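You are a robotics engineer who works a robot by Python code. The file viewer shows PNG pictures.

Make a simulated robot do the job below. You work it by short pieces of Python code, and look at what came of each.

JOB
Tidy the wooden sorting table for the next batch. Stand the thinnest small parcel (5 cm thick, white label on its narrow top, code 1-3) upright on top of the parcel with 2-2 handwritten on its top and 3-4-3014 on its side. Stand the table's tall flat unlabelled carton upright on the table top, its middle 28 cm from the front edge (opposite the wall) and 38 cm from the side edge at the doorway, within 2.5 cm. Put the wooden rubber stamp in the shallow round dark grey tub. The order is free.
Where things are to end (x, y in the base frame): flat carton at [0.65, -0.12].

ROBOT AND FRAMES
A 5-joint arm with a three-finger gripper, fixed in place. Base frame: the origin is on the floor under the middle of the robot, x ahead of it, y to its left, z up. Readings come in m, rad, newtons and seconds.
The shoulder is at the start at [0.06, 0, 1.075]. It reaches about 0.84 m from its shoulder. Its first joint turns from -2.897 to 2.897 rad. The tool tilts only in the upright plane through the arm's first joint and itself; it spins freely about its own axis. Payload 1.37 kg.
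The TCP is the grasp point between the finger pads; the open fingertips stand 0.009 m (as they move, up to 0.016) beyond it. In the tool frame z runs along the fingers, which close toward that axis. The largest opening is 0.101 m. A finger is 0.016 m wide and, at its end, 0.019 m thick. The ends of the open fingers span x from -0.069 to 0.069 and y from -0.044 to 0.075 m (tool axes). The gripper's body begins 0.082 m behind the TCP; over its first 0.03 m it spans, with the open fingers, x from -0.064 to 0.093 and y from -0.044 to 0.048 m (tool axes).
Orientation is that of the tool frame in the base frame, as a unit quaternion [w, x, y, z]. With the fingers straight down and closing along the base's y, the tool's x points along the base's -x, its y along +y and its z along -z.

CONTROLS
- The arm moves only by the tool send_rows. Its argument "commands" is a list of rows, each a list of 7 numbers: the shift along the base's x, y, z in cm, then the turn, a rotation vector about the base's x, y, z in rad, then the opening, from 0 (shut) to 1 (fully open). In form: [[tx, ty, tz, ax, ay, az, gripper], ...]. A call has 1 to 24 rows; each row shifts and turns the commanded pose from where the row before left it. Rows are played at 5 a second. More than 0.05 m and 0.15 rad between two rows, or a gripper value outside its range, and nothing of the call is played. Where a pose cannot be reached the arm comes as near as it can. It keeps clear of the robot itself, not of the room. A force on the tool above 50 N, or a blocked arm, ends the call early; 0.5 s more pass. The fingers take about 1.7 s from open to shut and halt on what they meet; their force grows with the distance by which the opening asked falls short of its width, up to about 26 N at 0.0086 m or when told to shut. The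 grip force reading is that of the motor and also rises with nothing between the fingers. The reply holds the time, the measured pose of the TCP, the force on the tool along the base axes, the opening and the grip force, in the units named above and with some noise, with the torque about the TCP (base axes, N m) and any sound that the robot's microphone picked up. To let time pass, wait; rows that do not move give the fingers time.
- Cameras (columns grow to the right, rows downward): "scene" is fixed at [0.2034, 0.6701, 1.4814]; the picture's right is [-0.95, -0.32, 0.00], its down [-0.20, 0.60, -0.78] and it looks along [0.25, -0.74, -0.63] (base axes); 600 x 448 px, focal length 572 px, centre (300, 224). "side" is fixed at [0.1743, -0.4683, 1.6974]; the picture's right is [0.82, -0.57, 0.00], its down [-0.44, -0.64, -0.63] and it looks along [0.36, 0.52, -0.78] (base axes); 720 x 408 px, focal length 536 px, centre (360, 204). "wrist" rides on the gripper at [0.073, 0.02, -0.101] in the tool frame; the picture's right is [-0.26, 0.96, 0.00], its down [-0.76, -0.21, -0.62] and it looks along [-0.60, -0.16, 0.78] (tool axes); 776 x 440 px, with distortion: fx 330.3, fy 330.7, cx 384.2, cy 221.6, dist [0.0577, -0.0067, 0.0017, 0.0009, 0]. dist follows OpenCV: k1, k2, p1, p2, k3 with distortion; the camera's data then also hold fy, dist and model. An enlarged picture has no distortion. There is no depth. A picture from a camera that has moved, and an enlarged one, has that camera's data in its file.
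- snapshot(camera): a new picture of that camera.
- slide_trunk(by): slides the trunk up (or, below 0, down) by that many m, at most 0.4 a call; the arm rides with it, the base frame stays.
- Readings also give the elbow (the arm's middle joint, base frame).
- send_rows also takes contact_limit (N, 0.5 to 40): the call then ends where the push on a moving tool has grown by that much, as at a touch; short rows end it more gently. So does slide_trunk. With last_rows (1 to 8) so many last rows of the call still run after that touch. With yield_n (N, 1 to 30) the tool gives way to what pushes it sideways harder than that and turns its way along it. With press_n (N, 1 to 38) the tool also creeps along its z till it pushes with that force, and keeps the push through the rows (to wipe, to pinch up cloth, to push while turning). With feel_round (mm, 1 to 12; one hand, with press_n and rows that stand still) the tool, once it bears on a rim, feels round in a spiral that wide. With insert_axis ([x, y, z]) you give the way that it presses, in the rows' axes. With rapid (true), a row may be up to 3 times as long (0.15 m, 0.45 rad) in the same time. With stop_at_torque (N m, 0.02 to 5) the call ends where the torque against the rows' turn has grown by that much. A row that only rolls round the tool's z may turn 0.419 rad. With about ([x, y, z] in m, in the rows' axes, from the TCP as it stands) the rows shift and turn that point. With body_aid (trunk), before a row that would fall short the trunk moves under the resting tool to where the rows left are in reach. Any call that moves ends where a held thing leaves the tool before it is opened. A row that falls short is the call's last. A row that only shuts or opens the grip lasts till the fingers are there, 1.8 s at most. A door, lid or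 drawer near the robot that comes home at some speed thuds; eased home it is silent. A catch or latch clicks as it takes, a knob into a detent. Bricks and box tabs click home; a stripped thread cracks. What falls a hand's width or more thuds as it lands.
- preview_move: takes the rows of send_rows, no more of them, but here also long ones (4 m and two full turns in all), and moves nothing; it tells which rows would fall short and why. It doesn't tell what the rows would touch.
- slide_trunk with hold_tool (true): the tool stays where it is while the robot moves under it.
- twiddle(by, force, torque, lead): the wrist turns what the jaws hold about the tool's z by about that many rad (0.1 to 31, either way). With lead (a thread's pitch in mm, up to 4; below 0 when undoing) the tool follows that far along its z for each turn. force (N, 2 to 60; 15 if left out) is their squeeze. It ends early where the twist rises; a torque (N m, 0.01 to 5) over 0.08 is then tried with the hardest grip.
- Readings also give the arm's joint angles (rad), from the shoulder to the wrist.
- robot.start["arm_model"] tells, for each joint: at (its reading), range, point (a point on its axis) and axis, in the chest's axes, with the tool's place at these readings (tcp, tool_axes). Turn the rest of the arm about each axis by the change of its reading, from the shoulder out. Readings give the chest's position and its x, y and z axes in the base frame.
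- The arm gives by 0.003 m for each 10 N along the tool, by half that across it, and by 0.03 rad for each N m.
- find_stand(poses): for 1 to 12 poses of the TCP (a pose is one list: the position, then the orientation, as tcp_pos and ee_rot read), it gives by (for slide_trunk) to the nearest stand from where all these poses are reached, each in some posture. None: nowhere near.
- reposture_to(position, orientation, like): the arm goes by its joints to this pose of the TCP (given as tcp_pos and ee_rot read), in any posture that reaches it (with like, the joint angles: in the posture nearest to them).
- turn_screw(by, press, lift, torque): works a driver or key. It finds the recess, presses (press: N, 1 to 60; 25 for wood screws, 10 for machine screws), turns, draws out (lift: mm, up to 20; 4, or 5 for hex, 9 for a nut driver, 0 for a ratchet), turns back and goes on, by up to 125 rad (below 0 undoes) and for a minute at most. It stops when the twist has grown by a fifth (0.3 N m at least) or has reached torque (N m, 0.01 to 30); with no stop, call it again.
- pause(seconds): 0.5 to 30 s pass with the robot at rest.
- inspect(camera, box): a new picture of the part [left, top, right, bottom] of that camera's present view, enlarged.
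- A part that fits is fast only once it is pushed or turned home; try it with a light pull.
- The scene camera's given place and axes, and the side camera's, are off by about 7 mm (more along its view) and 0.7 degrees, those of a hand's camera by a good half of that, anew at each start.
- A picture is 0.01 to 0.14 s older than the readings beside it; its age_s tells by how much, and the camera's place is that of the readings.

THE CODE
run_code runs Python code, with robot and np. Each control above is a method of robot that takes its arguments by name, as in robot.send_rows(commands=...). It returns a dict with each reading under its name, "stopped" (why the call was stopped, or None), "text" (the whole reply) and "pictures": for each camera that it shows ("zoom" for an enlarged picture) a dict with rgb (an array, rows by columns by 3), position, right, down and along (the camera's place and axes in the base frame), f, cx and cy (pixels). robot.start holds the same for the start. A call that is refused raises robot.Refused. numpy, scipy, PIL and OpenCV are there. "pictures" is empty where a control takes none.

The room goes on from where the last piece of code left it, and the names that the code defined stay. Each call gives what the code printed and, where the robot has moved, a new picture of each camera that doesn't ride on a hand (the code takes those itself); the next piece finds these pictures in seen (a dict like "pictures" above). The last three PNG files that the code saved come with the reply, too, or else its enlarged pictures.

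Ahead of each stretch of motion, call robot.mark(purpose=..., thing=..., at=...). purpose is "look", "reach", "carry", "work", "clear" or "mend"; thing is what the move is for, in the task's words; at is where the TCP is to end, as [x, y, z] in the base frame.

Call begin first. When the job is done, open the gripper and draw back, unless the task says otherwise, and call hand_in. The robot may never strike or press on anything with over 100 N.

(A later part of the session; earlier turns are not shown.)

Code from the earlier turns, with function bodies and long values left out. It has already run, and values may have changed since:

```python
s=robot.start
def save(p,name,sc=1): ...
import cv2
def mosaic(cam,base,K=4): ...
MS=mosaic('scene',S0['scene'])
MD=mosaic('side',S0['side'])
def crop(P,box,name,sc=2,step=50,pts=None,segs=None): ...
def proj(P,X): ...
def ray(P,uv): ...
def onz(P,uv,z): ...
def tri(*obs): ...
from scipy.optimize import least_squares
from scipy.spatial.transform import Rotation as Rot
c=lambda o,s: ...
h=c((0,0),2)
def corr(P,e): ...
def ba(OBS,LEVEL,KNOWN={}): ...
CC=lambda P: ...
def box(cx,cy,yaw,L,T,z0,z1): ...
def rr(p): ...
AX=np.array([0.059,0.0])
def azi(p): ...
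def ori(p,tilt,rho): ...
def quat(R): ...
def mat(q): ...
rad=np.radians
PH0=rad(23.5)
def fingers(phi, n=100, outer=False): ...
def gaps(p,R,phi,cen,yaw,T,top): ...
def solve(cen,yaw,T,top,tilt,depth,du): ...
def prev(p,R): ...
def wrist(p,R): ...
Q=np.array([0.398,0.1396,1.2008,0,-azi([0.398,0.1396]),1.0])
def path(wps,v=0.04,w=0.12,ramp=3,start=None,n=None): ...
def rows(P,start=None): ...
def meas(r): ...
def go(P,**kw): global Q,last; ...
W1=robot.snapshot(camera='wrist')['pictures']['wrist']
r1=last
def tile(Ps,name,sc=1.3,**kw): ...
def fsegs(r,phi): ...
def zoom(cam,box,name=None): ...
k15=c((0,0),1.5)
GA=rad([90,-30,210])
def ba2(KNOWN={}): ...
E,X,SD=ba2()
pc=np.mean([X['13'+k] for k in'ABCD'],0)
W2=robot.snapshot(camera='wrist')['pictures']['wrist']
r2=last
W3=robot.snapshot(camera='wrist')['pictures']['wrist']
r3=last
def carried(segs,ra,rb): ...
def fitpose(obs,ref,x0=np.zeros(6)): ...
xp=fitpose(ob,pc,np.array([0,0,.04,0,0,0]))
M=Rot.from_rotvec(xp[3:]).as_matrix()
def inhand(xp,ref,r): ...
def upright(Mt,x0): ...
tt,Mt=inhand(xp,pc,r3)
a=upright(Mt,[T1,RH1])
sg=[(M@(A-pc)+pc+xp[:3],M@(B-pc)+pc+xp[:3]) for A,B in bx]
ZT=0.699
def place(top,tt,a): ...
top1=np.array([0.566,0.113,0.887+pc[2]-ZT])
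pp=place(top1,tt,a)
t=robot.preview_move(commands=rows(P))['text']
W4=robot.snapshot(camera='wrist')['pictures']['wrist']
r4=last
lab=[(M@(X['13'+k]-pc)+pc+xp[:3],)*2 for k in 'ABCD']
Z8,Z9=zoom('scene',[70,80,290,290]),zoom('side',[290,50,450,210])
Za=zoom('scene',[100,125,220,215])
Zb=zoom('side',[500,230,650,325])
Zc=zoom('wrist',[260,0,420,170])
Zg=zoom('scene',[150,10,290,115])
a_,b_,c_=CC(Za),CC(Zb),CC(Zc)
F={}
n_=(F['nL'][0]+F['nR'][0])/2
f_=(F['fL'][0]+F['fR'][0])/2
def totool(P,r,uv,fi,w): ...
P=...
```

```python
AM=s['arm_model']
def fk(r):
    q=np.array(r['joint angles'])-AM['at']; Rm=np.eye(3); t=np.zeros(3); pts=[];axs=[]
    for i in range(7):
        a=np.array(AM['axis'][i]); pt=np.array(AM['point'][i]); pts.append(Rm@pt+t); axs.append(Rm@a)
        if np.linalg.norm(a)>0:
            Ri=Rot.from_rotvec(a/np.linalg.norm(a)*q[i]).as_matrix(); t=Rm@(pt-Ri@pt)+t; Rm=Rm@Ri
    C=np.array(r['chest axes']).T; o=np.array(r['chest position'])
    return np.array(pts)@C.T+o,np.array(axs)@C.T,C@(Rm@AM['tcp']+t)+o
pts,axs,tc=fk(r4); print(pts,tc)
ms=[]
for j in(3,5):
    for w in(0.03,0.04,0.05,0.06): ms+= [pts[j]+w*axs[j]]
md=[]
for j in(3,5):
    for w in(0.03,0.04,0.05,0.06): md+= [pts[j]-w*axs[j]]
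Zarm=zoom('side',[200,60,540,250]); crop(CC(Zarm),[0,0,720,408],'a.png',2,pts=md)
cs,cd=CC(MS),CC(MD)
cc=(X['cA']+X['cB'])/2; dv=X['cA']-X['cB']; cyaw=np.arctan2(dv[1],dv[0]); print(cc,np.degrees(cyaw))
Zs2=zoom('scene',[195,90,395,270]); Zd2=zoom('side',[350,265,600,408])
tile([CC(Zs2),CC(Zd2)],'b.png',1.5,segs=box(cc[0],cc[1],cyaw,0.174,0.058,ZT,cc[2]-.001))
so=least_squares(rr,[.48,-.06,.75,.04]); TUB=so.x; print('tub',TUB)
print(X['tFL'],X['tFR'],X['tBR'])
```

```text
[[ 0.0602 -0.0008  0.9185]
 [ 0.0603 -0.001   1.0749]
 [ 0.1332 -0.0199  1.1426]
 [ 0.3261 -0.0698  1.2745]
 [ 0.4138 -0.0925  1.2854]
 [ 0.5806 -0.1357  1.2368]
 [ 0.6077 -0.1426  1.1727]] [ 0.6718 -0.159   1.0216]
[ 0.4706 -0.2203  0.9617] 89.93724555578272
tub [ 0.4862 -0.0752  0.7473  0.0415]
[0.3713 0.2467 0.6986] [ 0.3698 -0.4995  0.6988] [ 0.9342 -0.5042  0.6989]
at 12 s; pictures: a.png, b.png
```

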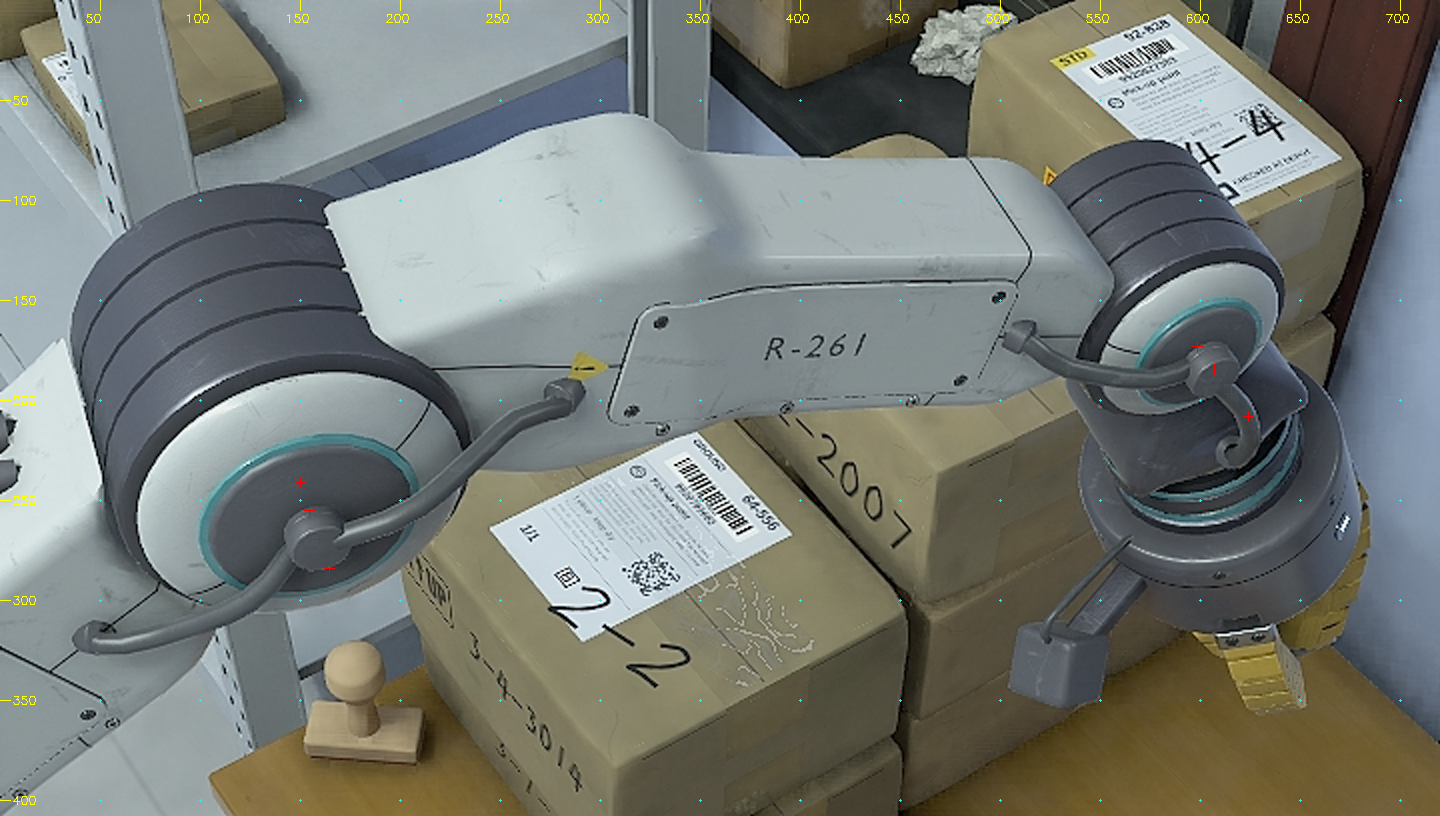

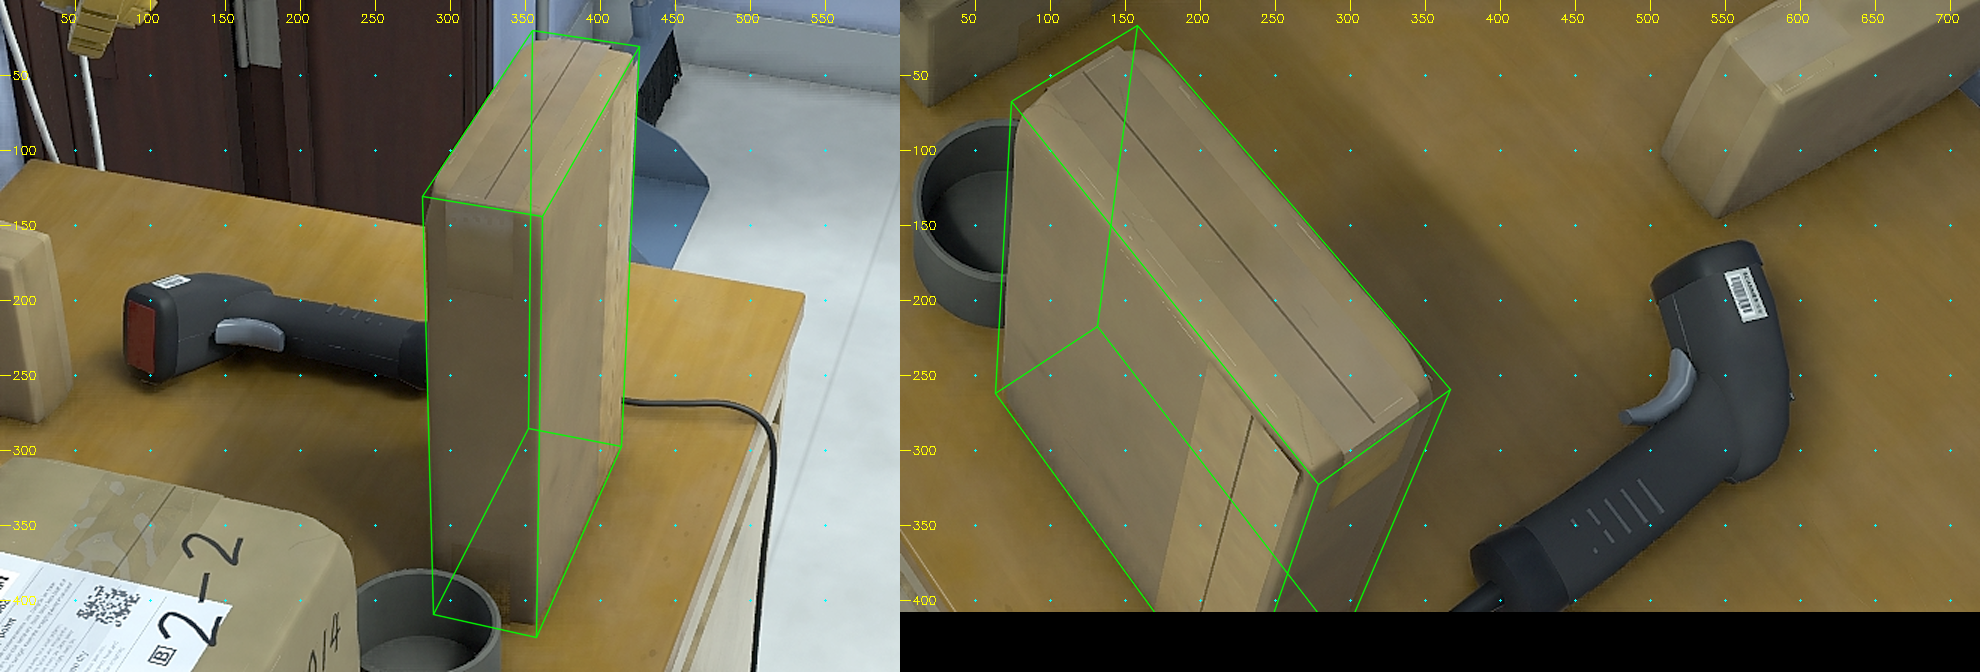

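```python
print('scanner label',tri((CC(Zs2),k15(171,282)),(CC(Zd2),k15(846,294))))
print('trigger tip',tri((CC(Zs2),k15(281,338)),(CC(Zd2),k15(725,418))))
SC=np.array([onz(CC(Zd2),k15(*uv),z)[:2] for uv,z in[((751,272),0.725),((790,247),0.72),((853,243),0.745),((888,360),0.745),((885,450),0.74),((675,610),0.72),((572,550),0.72),((720,415),0.725)]]); print(SC)
def rect(cx,cy,yaw,L,T):
    u=np.array([np.cos(yaw),np.sin(yaw)]); v=np.array([-u[1],u[0]]); return np.array([[cx,cy]+a*L/2*u+b*T/2*v for a,b in[(-1,-1),(1,-1),(1,1),(-1,1)]])
def pdist(A,B):
    f=lambda A,B:min(-cv2.pointPolygonTest((B*1000).astype(np.float32),(float(a[0]*1000),float(a[1]*1000)),True) for a in A)/1000
    return min(f(A,B),f(B,A))
tubp=TUB[:2]+TUB[3]*np.c_[np.cos(np.arange(24)*np.pi/12),np.sin(np.arange(24)*np.pi/12)]
stk=np.array([[0.48,0.003],[0.94,0.003],[0.94,0.23],[0.48,0.23]])
par=rect(0.86,-0.246,rad(-6.1),0.168,0.046)
CT=np.array([0.653,-0.110]); 
for t in np.linspace(0,1,9):
    ce=cc[:2]+(CT-cc[:2])*[t,t**1.8]; yw=rad(90+76*t**1.5); A=rect(*ce,yw,0.174,0.058)
    print(round(t,2),ce,np.array([pdist(A,o) for o in(tubp,SC,stk,par)]))
# three-link finger, inner surface
JP=[np.array([0.0575,0.009])-l*np.array([np.sin(PH0),np.cos(PH0)])+0.004*np.array([np.cos(PH0),-np.sin(PH0)]) for l in(0.097,0.072,0.050)]
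def fingers(phi,n=100,outer=False):
    de=(PH0-phi)/3
    t=np.linspace(0,0.095,n); P=np.array([0.0575,0.009])-np.outer(t,[np.sin(PH0),np.cos(PH0)])
    if outer: P=np.vstack([P,P+np.outer(0.021+t*0.04,[np.cos(PH0),-np.sin(PH0)])]); t=np.r_[t,t]
    Mx=np.array([[np.cos(de),np.sin(de)],[-np.sin(de),np.cos(de)]])
    for J,l in zip(JP[::-1],(0.05,0.072,0.097)):
        m=t<l; P[m]=(P[m]-J)@Mx+J
    out=[]
    for g in GA:
        e=np.array([np.cos(g),np.sin(g),0]); w=np.array([-np.sin(g),np.cos(g),0])
        B=np.outer(P[:,0],e)+np.outer(P[:,1],[0,0,1]); out.append(np.vstack([B+0.0072*w,B-0.0072*w]))
    return out,np.r_[t,t]
for dp in(0.008,0.012,0.016,0.02):
    p,x,g,g0=solve(cc,-np.pi/2,0.058,cc[2]-.001,0,dp,0); print(dp,p,x[0],np.degrees(x[1:]),g0,g[:,3])
```

```text
scanner label (array([ 0.7254, -0.3038,  0.7613]), [0.0001, 0.0001])
trigger tip (array([ 0.6568, -0.3091,  0.7302]), [0.001, 0.001])
[[ 0.7186 -0.2649]
 [ 0.7457 -0.265 ]
 [ 0.7564 -0.2851]
 [ 0.7269 -0.3332]
 [ 0.6976 -0.3602]
 [ 0.5828 -0.3561]
 [ 0.5643 -0.3128]
 [ 0.6574 -0.3062]]
0.0 [ 0.4706 -0.2203] [0.0166 0.0649 0.1363 0.2744]
0.12 [ 0.4934 -0.2177] [0.0143 0.0381 0.1322 0.2486]
0.25 [ 0.5162 -0.2112] [0.0108 0.0212 0.1236 0.2173]
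0.38 [ 0.539  -0.2015] [0.0078 0.0268 0.1128 0.1819]
0.5 [ 0.5618 -0.1886] [0.0069 0.0326 0.1009 0.1472]
0.62 [ 0.5846 -0.173 ] [0.0094 0.0495 0.0893 0.1165]
0.75 [ 0.6074 -0.1546] [0.0153 0.062  0.0789 0.0901]
0.88 [ 0.6302 -0.1336] [0.0261 0.0697 0.0703 0.0822]
1.0 [ 0.653 -0.11 ] [0.0418 0.1057 0.0638 0.0734]
0.008 [ 0.4568 -0.2203  0.9527] -0.013823588604831946 [-61.0203  16.1451] [0.0073 0.0036 0.0036] [0.0206 0.0206 0.0206]
0.012 [ 0.4568 -0.2203  0.9487] -0.01382358860483197 [-61.0203  17.4599] [0.0056 0.0028 0.0028] [0.0245 0.0245 0.0245]
0.016 [ 0.4568 -0.2203  0.9447] -0.013823588604831944 [-61.0203  18.986 ] [0.0038 0.0019 0.0019] [0.0283 0.0283 0.0283]
0.02 [ 0.4568 -0.2203  0.9407] -0.01382358860483196 [-61.0203  20.8263] [0.0021 0.001  0.001 ] [0.0322 0.0322 0.0322]
at 12 s; pictures: none, as the robot has not moved
```

```python
def sdbox(Pw,cen,yaw,half):
    d=np.abs((Pw-cen)@Rot.from_euler('z',yaw).as_matrix())-half
    return np.linalg.norm(np.maximum(d,0),axis=1)+np.minimum(d.max(1),0)
PB=dict(cen=np.r_[(n_[:2]+f_[:2])/2,ZT+0.058],yaw=rad(-6.1),half=np.array([0.083,0.023,0.058]))
def fg(p,R,phi,B):
    Fs,t=fingers(phi,600); o=[]
    for f in Fs:
        w=p+f@R.T; d=sdbox(w,**B); j=d.argmin(); tip=(w[t==0].mean(0)-B['cen'])@Rot.from_euler('z',B['yaw']).as_matrix()
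        o.append([d[j],t[j],tip[0]+B['half'][0],B['half'][2]-tip[2],abs(tip[1])-B['half'][1]])
    return np.array(o)
def pabv(a,b,v,B=PB): return B['cen']+Rot.from_euler('z',B['yaw']).as_matrix()@[a-B['half'][0],v,B['half'][2]-b]
for tl in(55,62,70):
  for a,b in[(0.024,0.038),(0.028,0.042),(0.024,0.048)]:
    best=max(((fg(pabv(a,b,v),ori(pabv(a,b,v),rad(tl),rad(rh)),PH0,PB)[:,0].min(),v,rh) for v in np.arange(0,0.016,0.001) for rh in(-171,-168,-165)))
    p=pabv(a,b,best[1]); R=ori(p,rad(tl),rad(best[2]))
    print(tl,a,b,np.array(best),p,np.degrees(azi(p)).round(2),np.array(wrist(p,R)[:2])); print(fg(p,R,PH0,PB))
# body radius
R=mat(r4['ee_rot']);p=np.array(r4['tcp_pos'])
for P,uv in[(Zg,h(793,225)),(Zg,h(728,440)),(Zg,h(330,100))]:
    o,d=ray(CC(P),uv); o=R.T@(o-p); d=R.T@d; t=-(o[:2]@d[:2])/(d[:2]@d[:2]); Y=o+t*d; print(np.hypot(*Y[:2]),Y[2])
```

```text
55 0.024 0.038 [   0.0031    0.008  -171.    ] [ 0.8021 -0.2319  0.777 ] -17.33 [0.586  0.9117]
[[0.0031 0.0452 0.0252 0.0358 0.0271]
 [0.0072 0.0167 0.0634 0.0066 0.0141]
 [0.0033 0.0044 0.005  0.0871 0.0098]]
55 0.028 0.042 [   0.0015    0.007  -171.    ] [ 0.806  -0.2333  0.773 ] -17.35 [0.5901 0.9077]
[[0.0015 0.0495 0.0292 0.0398 0.0281]
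 [0.0053 0.0297 0.0674 0.0106 0.0131]
 [0.0021 0.0116 0.0091 0.0911 0.0088]]
55 0.024 0.048 [   0.0031    0.008  -171.    ] [ 0.8021 -0.2319  0.767 ] -17.33 [0.586  0.9017]
[[0.0031 0.0452 0.0252 0.0458 0.0271]
 [0.0049 0.0514 0.0634 0.0166 0.0141]
 [0.0033 0.0044 0.005  0.0971 0.0098]]
62 0.024 0.038 [   0.003    0.01  -171.   ] [ 0.8023 -0.2299  0.777 ] -17.19 [0.5707 0.8873]
[[0.003  0.0404 0.025  0.0343 0.0251]
 [0.0107 0.0174 0.0593 0.0028 0.0169]
 [0.0039 0.0133 0.011  0.0896 0.0105]]
62 0.028 0.042 [   0.0019    0.008  -171.    ] [ 0.8061 -0.2323  0.773 ] -17.27 [0.575  0.8833]
[[0.0022 0.0452 0.0289 0.0383 0.0271]
 [0.0074 0.0347 0.0634 0.0068 0.0149]
 [0.0019 0.0193 0.0151 0.0936 0.0086]]
62 0.024 0.048 [   0.003    0.01  -171.   ] [ 0.8023 -0.2299  0.767 ] -17.19 [0.5707 0.8773]
[[0.003  0.0404 0.025  0.0443 0.0251]
 [0.0073 0.0615 0.0593 0.0128 0.0169]
 [0.0039 0.0133 0.011  0.0996 0.0105]]
70 0.024 0.038 [   0.0035    0.011  -171.    ] [ 0.8024 -0.2289  0.777 ] -17.11 [0.5571 0.8573]
[[ 0.0035  0.0368  0.0245  0.0326  0.0239]
 [ 0.0117  0.0552  0.0542 -0.0009  0.019 ]
 [ 0.0037  0.      0.0182  0.0915  0.0101]]
70 0.028 0.042 [   0.0021    0.01   -171.    ] [ 0.8063 -0.2303  0.773 ] -17.13 [0.5613 0.8533]
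[[0.0021 0.0408 0.0285 0.0366 0.0249]
 [0.0089 0.0593 0.0582 0.0031 0.018 ]
 [0.0027 0.     0.0222 0.0955 0.0091]]
70 0.024 0.048 [   0.0035    0.011  -171.    ] [ 0.8024 -0.2289  0.767 ] -17.11 [0.5571 0.8473]
[[0.0035 0.0368 0.0245 0.0426 0.0239]
 [0.0098 0.0554 0.0542 0.0091 0.019 ]
 [0.0037 0.     0.0182 0.1015 0.0101]]
0.044881082073337894 -0.13673729589687633
0.04518743919792718 -0.08557630735749533
0.042395141929599145 -0.13059280070118962
at 12 s; pictures: none, as the robot has not moved
```

```python
PARK=np.array([0.642,-0.075])
def cpath(t): return cc[:2]+(PARK-cc[:2])*[1-(1-t)**1.4,t**1.7],rad(90-102*t**1.1)
for t in np.linspace(0,1,11):
    ce,yw=cpath(t); A=rect(*ce,yw,0.174,0.058)
    print(round(t,2),ce,np.array([pdist(A,o) for o in(tubp,SC,stk,par)]))
cg=np.array([cc[0]+0.0138,cc[1],0.9447]); rh=rad(-30)-azi(cg)
P=path([[0.56,-0.2,1.03,rad(9),rad(12),1],[cg[0]+0.004,cg[1],1.015,rad(0.5),rh,1],[cg[0],cg[1],0.985,0,rh,1]],v=0.03,ramp=3); P[:,5]=1
t=robot.preview_move(commands=rows(P))['text']; print(len(P),t); assert 'every row' in t
robot.mark(purpose='reach',thing='tall flat unlabelled carton',at=[float(v) for v in cg])
go(P)
def wpic():
    W=robot.snapshot(camera='wrist')['pictures']['wrist']; W['cam']='w'; return W
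W5=wpic(); r5=last
cb=box(cc[0],cc[1],cyaw,0.174,0.058,ZT,cc[2]-.001)
def sub(segs,n=12): return [(A+(B-A)*i/n,A+(B-A)*(i+1)/n) for A,B in segs for i in range(n)]
def vis(P,segs): return [(A,B) for A,B in sub(segs) if min(((Y-P['position'])@P['along'])/np.linalg.norm(Y-P['position']) for Y in(A,B))>0.5]
crop(CC(W5),[0,0,776,440],'a.png',2,segs=vis(W5,cb+[(X['cA'],X['cB'])]))
tile([CC(zoom('scene',[250,40,390,170])),CC(zoom('side',[340,230,520,390]))],'b.png',1.4,segs=fsegs(last,PH0))
```

```text
0.0 [ 0.4706 -0.2203] [0.0166 0.0649 0.1363 0.2744]
0.1 [ 0.4941 -0.2174] [0.0115 0.0539 0.1302 0.2525]
0.2 [ 0.5166 -0.2109] [0.0113 0.0469 0.1222 0.2223]
0.3 [ 0.538  -0.2016] [0.0333 0.0451 0.1139 0.1915]
0.4 [ 0.5582 -0.1897] [0.0564 0.0509 0.1059 0.1638]
0.5 [ 0.5771 -0.1756] [0.065  0.0654 0.0985 0.1403]
0.6 [ 0.5945 -0.1593] [0.0581 0.0877 0.0918 0.1219]
0.7 [ 0.6102 -0.1411] [0.0361 0.116  0.0857 0.1092]
0.8 [ 0.624  -0.1209] [0.016  0.1295 0.0799 0.1027]
0.9 [ 0.6352 -0.0988] [0.0208 0.1358 0.0716 0.1025]
1.0 [ 0.642 -0.075] [0.0243 0.1434 0.0315 0.1093]
13 every row is in reach
clock: 14.9
tcp_pos: [0.484, -0.2222, 0.9875]
ee_rot: [0.001, 0.259, 0.966, 0.0]
wrist_force: [-0.2, 0.3, -0.7]
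moment: [0.0, 0.0, 0.01]
width: 0.0984
grip_force: 0.0
joint angles: [0.482, 0.648, 0.0, 1.445, 0.0, 1.047, 0.042]
elbow: [0.2683, -0.1073, 1.3223]
joints allow a turn about the tool's z of: [2.967, -2.967]
trunk travel left (down, up): [-0.474, 0.116]
chest position: [0.0003, 0.0004, 1.075]
chest axes: [[1.0, 0.0, 0.0], [0.0, 1.0, -0.0001], [0.0, 0.0001, 1.0]]
stopped None | cmd [ 0.4844 -0.2203  0.985  -0.     -0.0457  1.    ] | err [-0.0004 -0.0019  0.0025  0.002   0.0036]
at 15 s; pictures: scene, side, a.png, b.png
```

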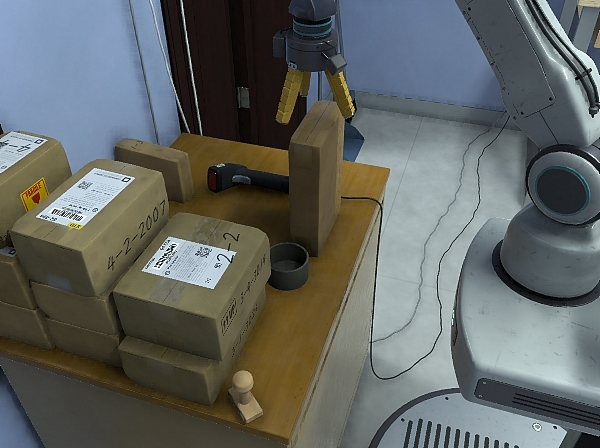

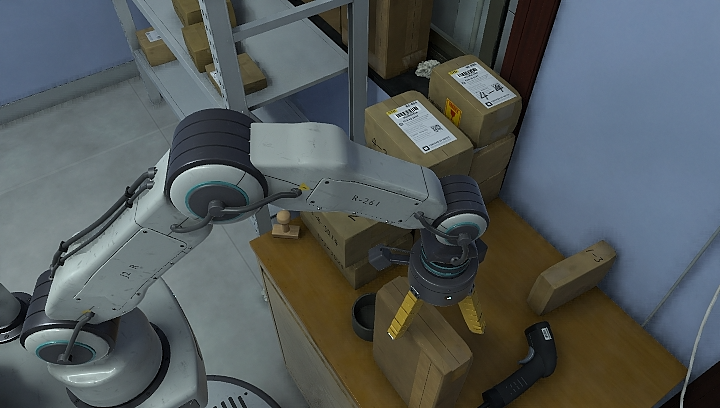

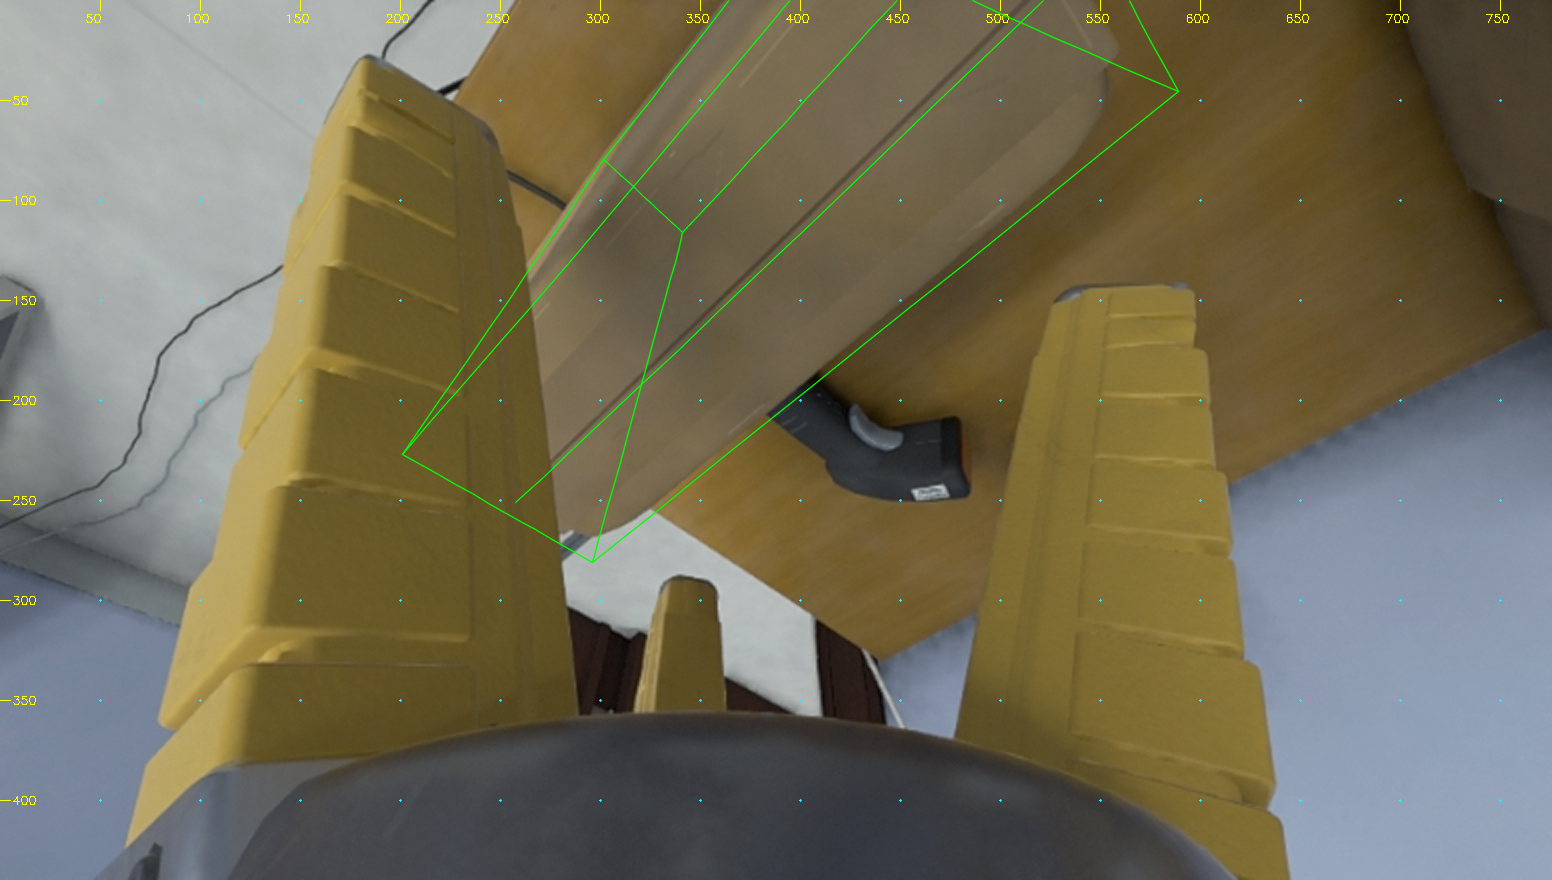

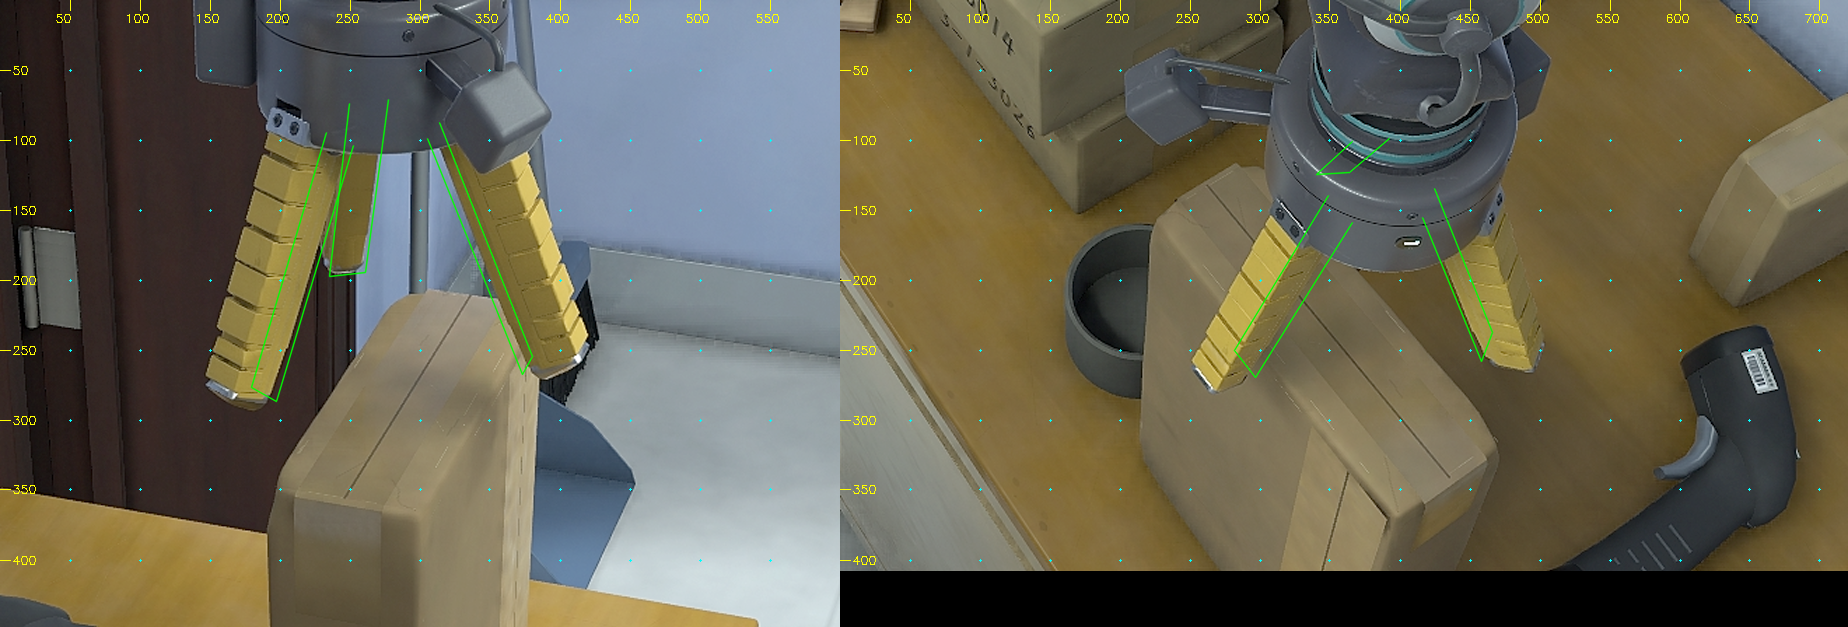

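```python
cg=np.array([0.4836,cc[1]+0.0005,0.942])
go(path([list(cg)+[0,rh,1]],v=0.01,ramp=2),contact_limit=4)
assert not last['stopped']
go([np.r_[Q[:5],0.0]]*2)
W6=wpic(); r6=last
robot.mark(purpose='carry',thing='tall flat unlabelled carton',at=[0.639,-0.0885,0.942])
go(path([list(cg+[0,0,0.013])+[0,rh,0]],v=0.005,ramp=1))
W7=wpic(); r7=last
tile([W6,W7],'a.png',1.25)
tile([CC(zoom('scene',[220,70,420,270])),CC(zoom('side',[340,230,520,408]))],'b.png',1.5,segs=carried(cb,r6,r7))
```

```text
clock: 17.1
tcp_pos: [0.4825, -0.2212, 0.9426]
ee_rot: [0.001, 0.259, 0.966, 0.0]
wrist_force: [0.7, 0.0, -1.1]
moment: [-0.03, -0.03, 0.0]
width: 0.0984
grip_force: 0.0
joint angles: [0.482, 0.705, 0.0, 1.517, 0.0, 0.918, 0.042]
elbow: [0.2779, -0.1145, 1.3102]
joints allow a turn about the tool's z of: [2.967, -2.967]
trunk travel left (down, up): [-0.474, 0.116]
chest position: [0.0004, 0.0004, 1.075]
chest axes: [[1.0, 0.0, -0.0001], [0.0, 1.0, -0.0001], [0.0001, 0.0001, 1.0]]
stopped None | cmd [ 0.4836 -0.2198  0.942   0.     -0.0457  1.    ] | err [-0.0011 -0.0014  0.0006  0.002   0.0032]
clock: 18.4
tcp_pos: [0.4829, -0.2211, 0.9421]
ee_rot: [0.003, 0.259, 0.966, 0.0]
wrist_force: [0.4, -0.3, 0.4]
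mean force: [0.21, 0.18, 0.19]
moment: [0.0, -0.04, -0.02]
width: 0.0849
grip_force: 19.3
joint angles: [0.482, 0.705, 0.0, 1.52, 0.0, 0.913, 0.042]
elbow: [0.2779, -0.1145, 1.3102]
joints allow a turn about the tool's z of: [2.967, -2.967]
trunk travel left (down, up): [-0.474, 0.116]
chest position: [0.0005, 0.0003, 1.075]
chest axes: [[1.0, 0.0, -0.0002], [0.0, 1.0, 0.0], [0.0002, 0.0, 1.0]]
stopped None | cmd [ 0.4836 -0.2198  0.942   0.     -0.0457  0.    ] | err [-0.0007 -0.0013  0.0001  0.0059  0.0026]
clock: 19.6
tcp_pos: [0.4828, -0.2192, 0.956]
ee_rot: [0.003, 0.259, 0.966, 0.0]
wrist_force: [0.6, 0.1, -1.9]
moment: [-0.01, 0.01, -0.01]
width: 0.0849
grip_force: 19.9
joint angles: [0.478, 0.682, 0.0, 1.504, 0.0, 0.949, 0.044]
elbow: [0.2739, -0.1112, 1.314]
joints allow a turn about the tool's z of: [2.967, -2.967]
trunk travel left (down, up): [-0.474, 0.116]
chest position: [0.0005, 0.0003, 1.075]
chest axes: [[1.0, 0.0, -0.0002], [0.0, 1.0, 0.0], [0.0002, 0.0, 1.0]]
stopped None | cmd [ 0.4836 -0.2198  0.955   0.     -0.0457  0.    ] | err [-0.0008  0.0006  0.001   0.0059 -0.0008]
at 20 s; pictures: scene, side, a.png, b.png
```

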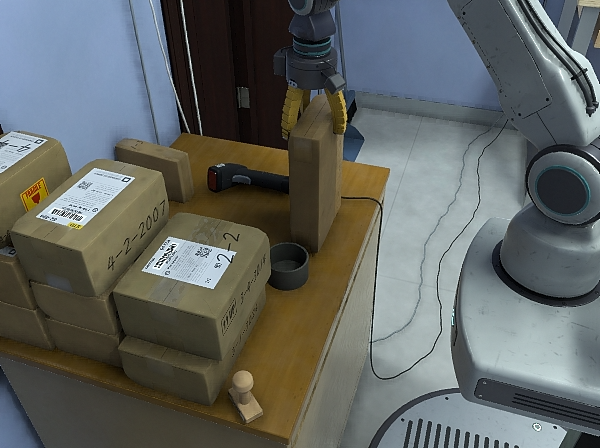

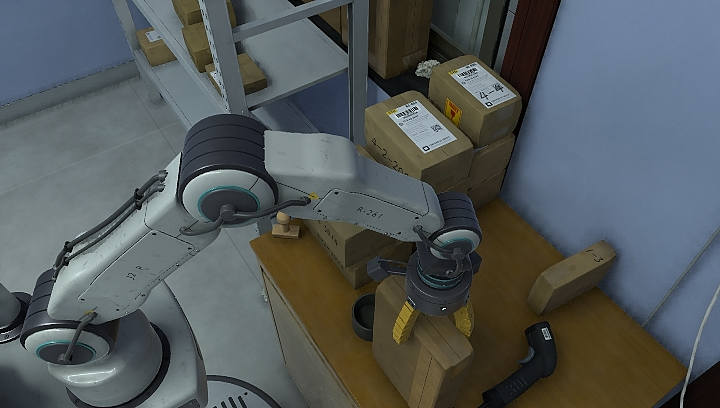

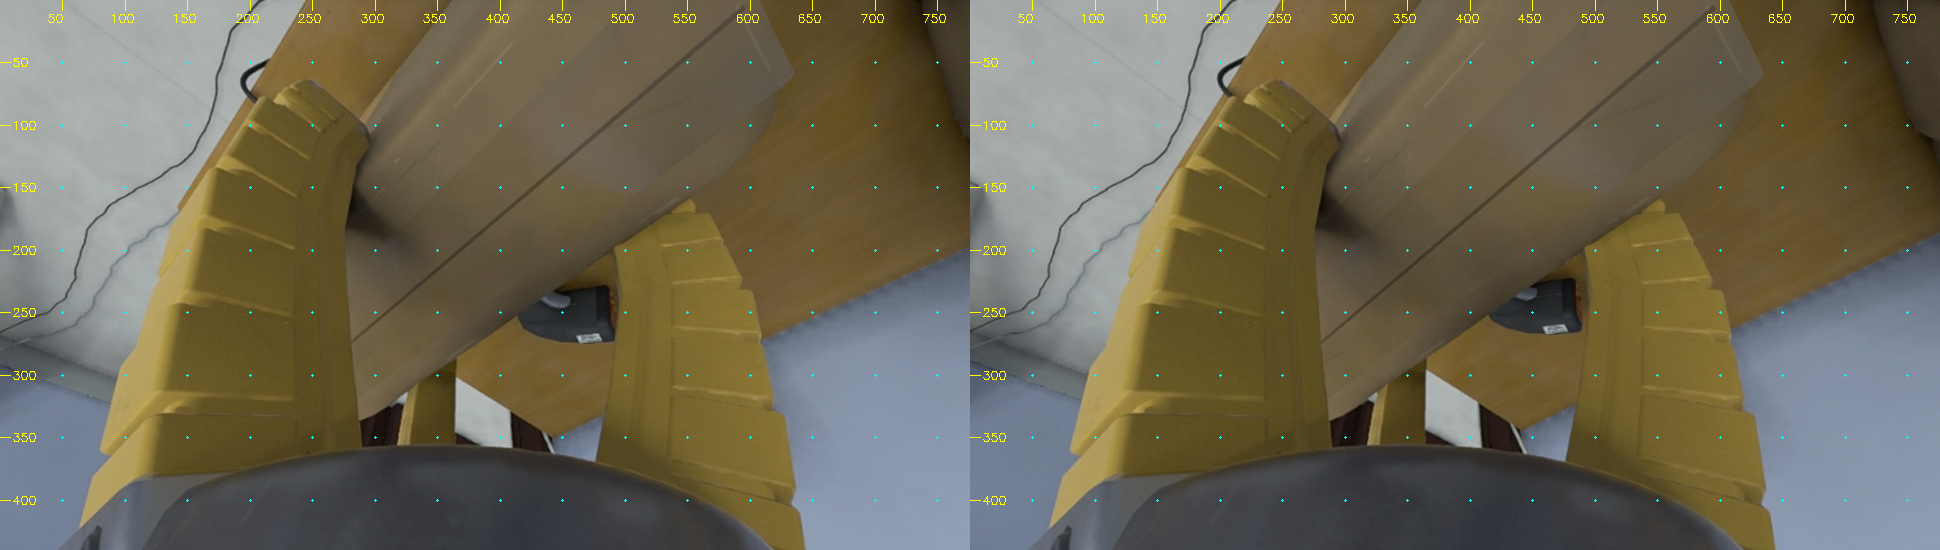

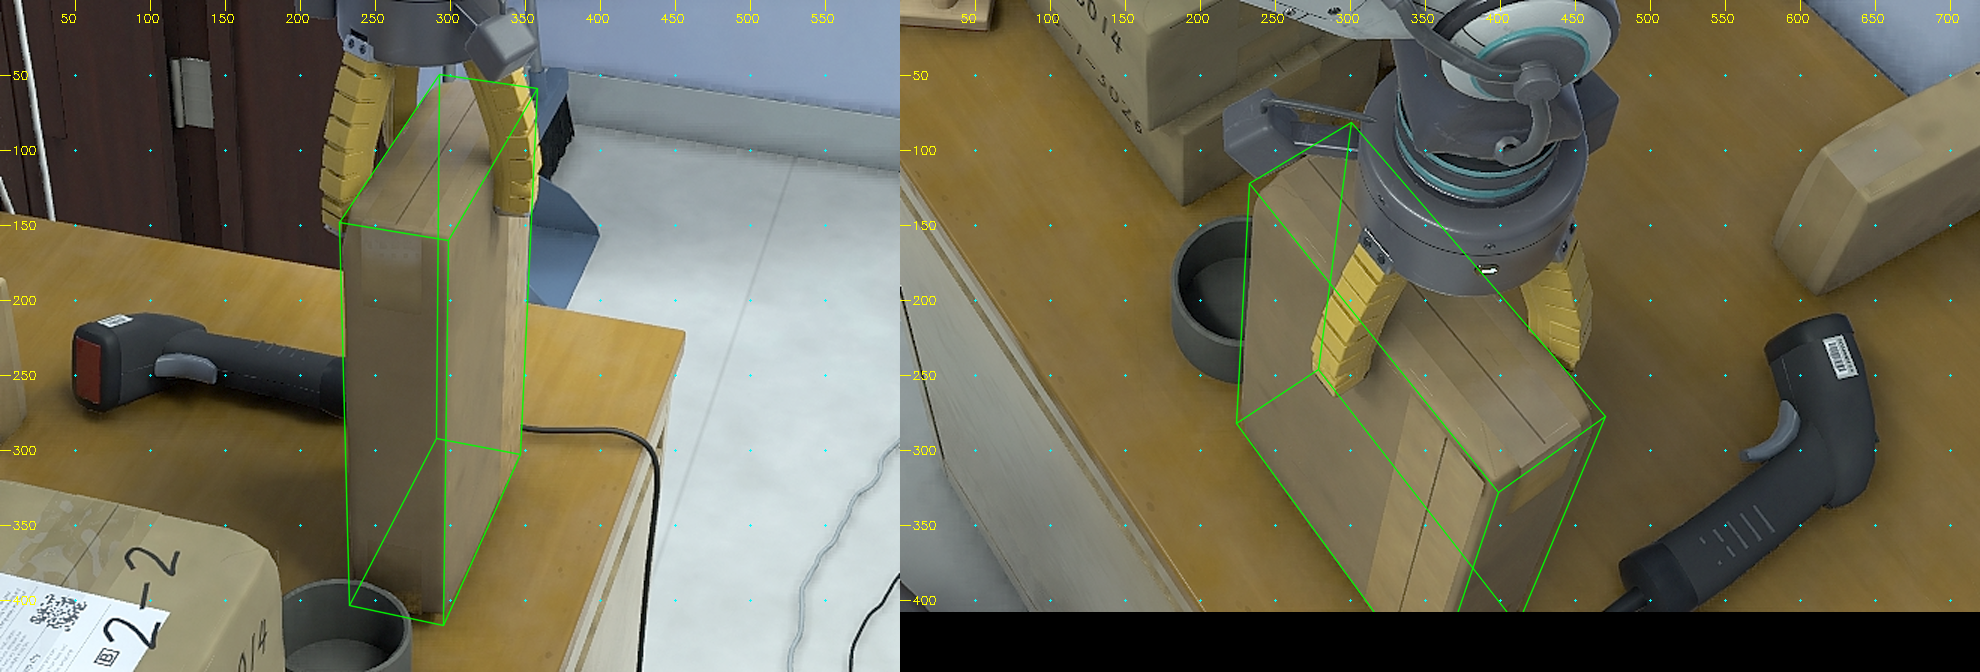

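```python
def cq(ce,yw,z,g,tilt=0):
    p=np.r_[ce+0.0128*np.array([np.sin(yw),-np.cos(yw)]),z]; return np.r_[p,tilt,yw-rad(120)-azi(p),g]
wp=[]
for t in np.linspace(0,1,11)[1:]:
    ce,yw=cpath(t); ce=ce+np.sin(np.pi*t)*np.array([0.004,-0.012]); A=rect(*ce,yw,0.174,0.058); wp.append(cq(ce,yw,0.955 if t<1 else 0.951,0))
    print(round(t,2),np.array([pdist(A,o) for o in(tubp,SC,stk)]))
P=path(wp,v=0.025,w=0.11,ramp=3)
t=robot.preview_move(commands=rows(P))['text']; print(len(P),t); assert 'every row' in t
go(P); assert not last['stopped']
go(path([np.r_[Q[:2],0.941,Q[3:]]],v=0.004,ramp=1),contact_limit=4)
W8=wpic(); r8=last
tile([W7,W8],'a.png',1.25)
tile([CC(zoom('scene',[130,80,330,290])),CC(zoom('side',[380,170,580,350]))],'b.png',1.5,segs=carried(cb,r6,r8))
```

```text
0.1 [0.0151 0.0521 0.1339]
0.2 [0.0183 0.0426 0.1293]
0.3 [0.0412 0.0378 0.1236]
0.4 [0.0664 0.0404 0.1173]
0.5 [0.0765 0.053  0.1105]
0.6 [0.0698 0.0756 0.1032]
0.7 [0.0463 0.1059 0.0954]
0.8 [0.0221 0.1221 0.087 ]
0.9 [0.0221 0.1321 0.0753]
1.0 [0.0243 0.1434 0.0315]
20 every row is in reach
clock: 23.9
tcp_pos: [0.639, -0.0881, 0.9513]
ee_rot: [0.0, 0.914, 0.405, -0.002]
wrist_force: [-0.1, -0.2, -1.7]
moment: [-0.07, -0.01, -0.02]
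width: 0.0849
grip_force: 19.3
joint angles: [0.152, 1.122, 0.0, 0.593, 0.0, 1.428, 2.154]
elbow: [0.3747, -0.0468, 1.1864]
joints allow a turn about the tool's z of: [0.698, -5.061]
trunk travel left (down, up): [-0.474, 0.116]
chest position: [0.0008, -0.0003, 1.0745]
chest axes: [[1.0, 0.0, -0.0008], [0.0, 1.0, -0.0004], [0.0008, 0.0004, 1.0]]
stopped None | cmd [ 0.6393 -0.0875  0.951   0.     -2.1542  0.    ] | err [-0.0003 -0.0006  0.0003 -0.0034 -0.0025]
clock: 25.0
tcp_pos: [0.6385, -0.0879, 0.9425]
ee_rot: [0.0, 0.914, 0.406, -0.002]
wrist_force: [0.0, -1.1, -0.7]
moment: [-0.09, 0.03, 0.02]
width: 0.0849
grip_force: 19.5
joint angles: [0.152, 1.126, 0.0, 0.618, 0.0, 1.398, 2.154]
elbow: [0.3744, -0.0478, 1.1889]
joints allow a turn about the tool's z of: [0.698, -5.061]
trunk travel left (down, up): [-0.474, 0.116]
chest position: [0.0005, -0.0003, 1.0745]
chest axes: [[1.0, 0.0, -0.0006], [0.0, 1.0, -0.0004], [0.0006, 0.0004, 1.0]]
stopped None | cmd [ 0.6393 -0.0875  0.941   0.     -2.1542  0.    ] | err [-0.0008 -0.0004  0.0015 -0.0034 -0.0009]
at 25 s; pictures: scene, side, a.png, b.png
```

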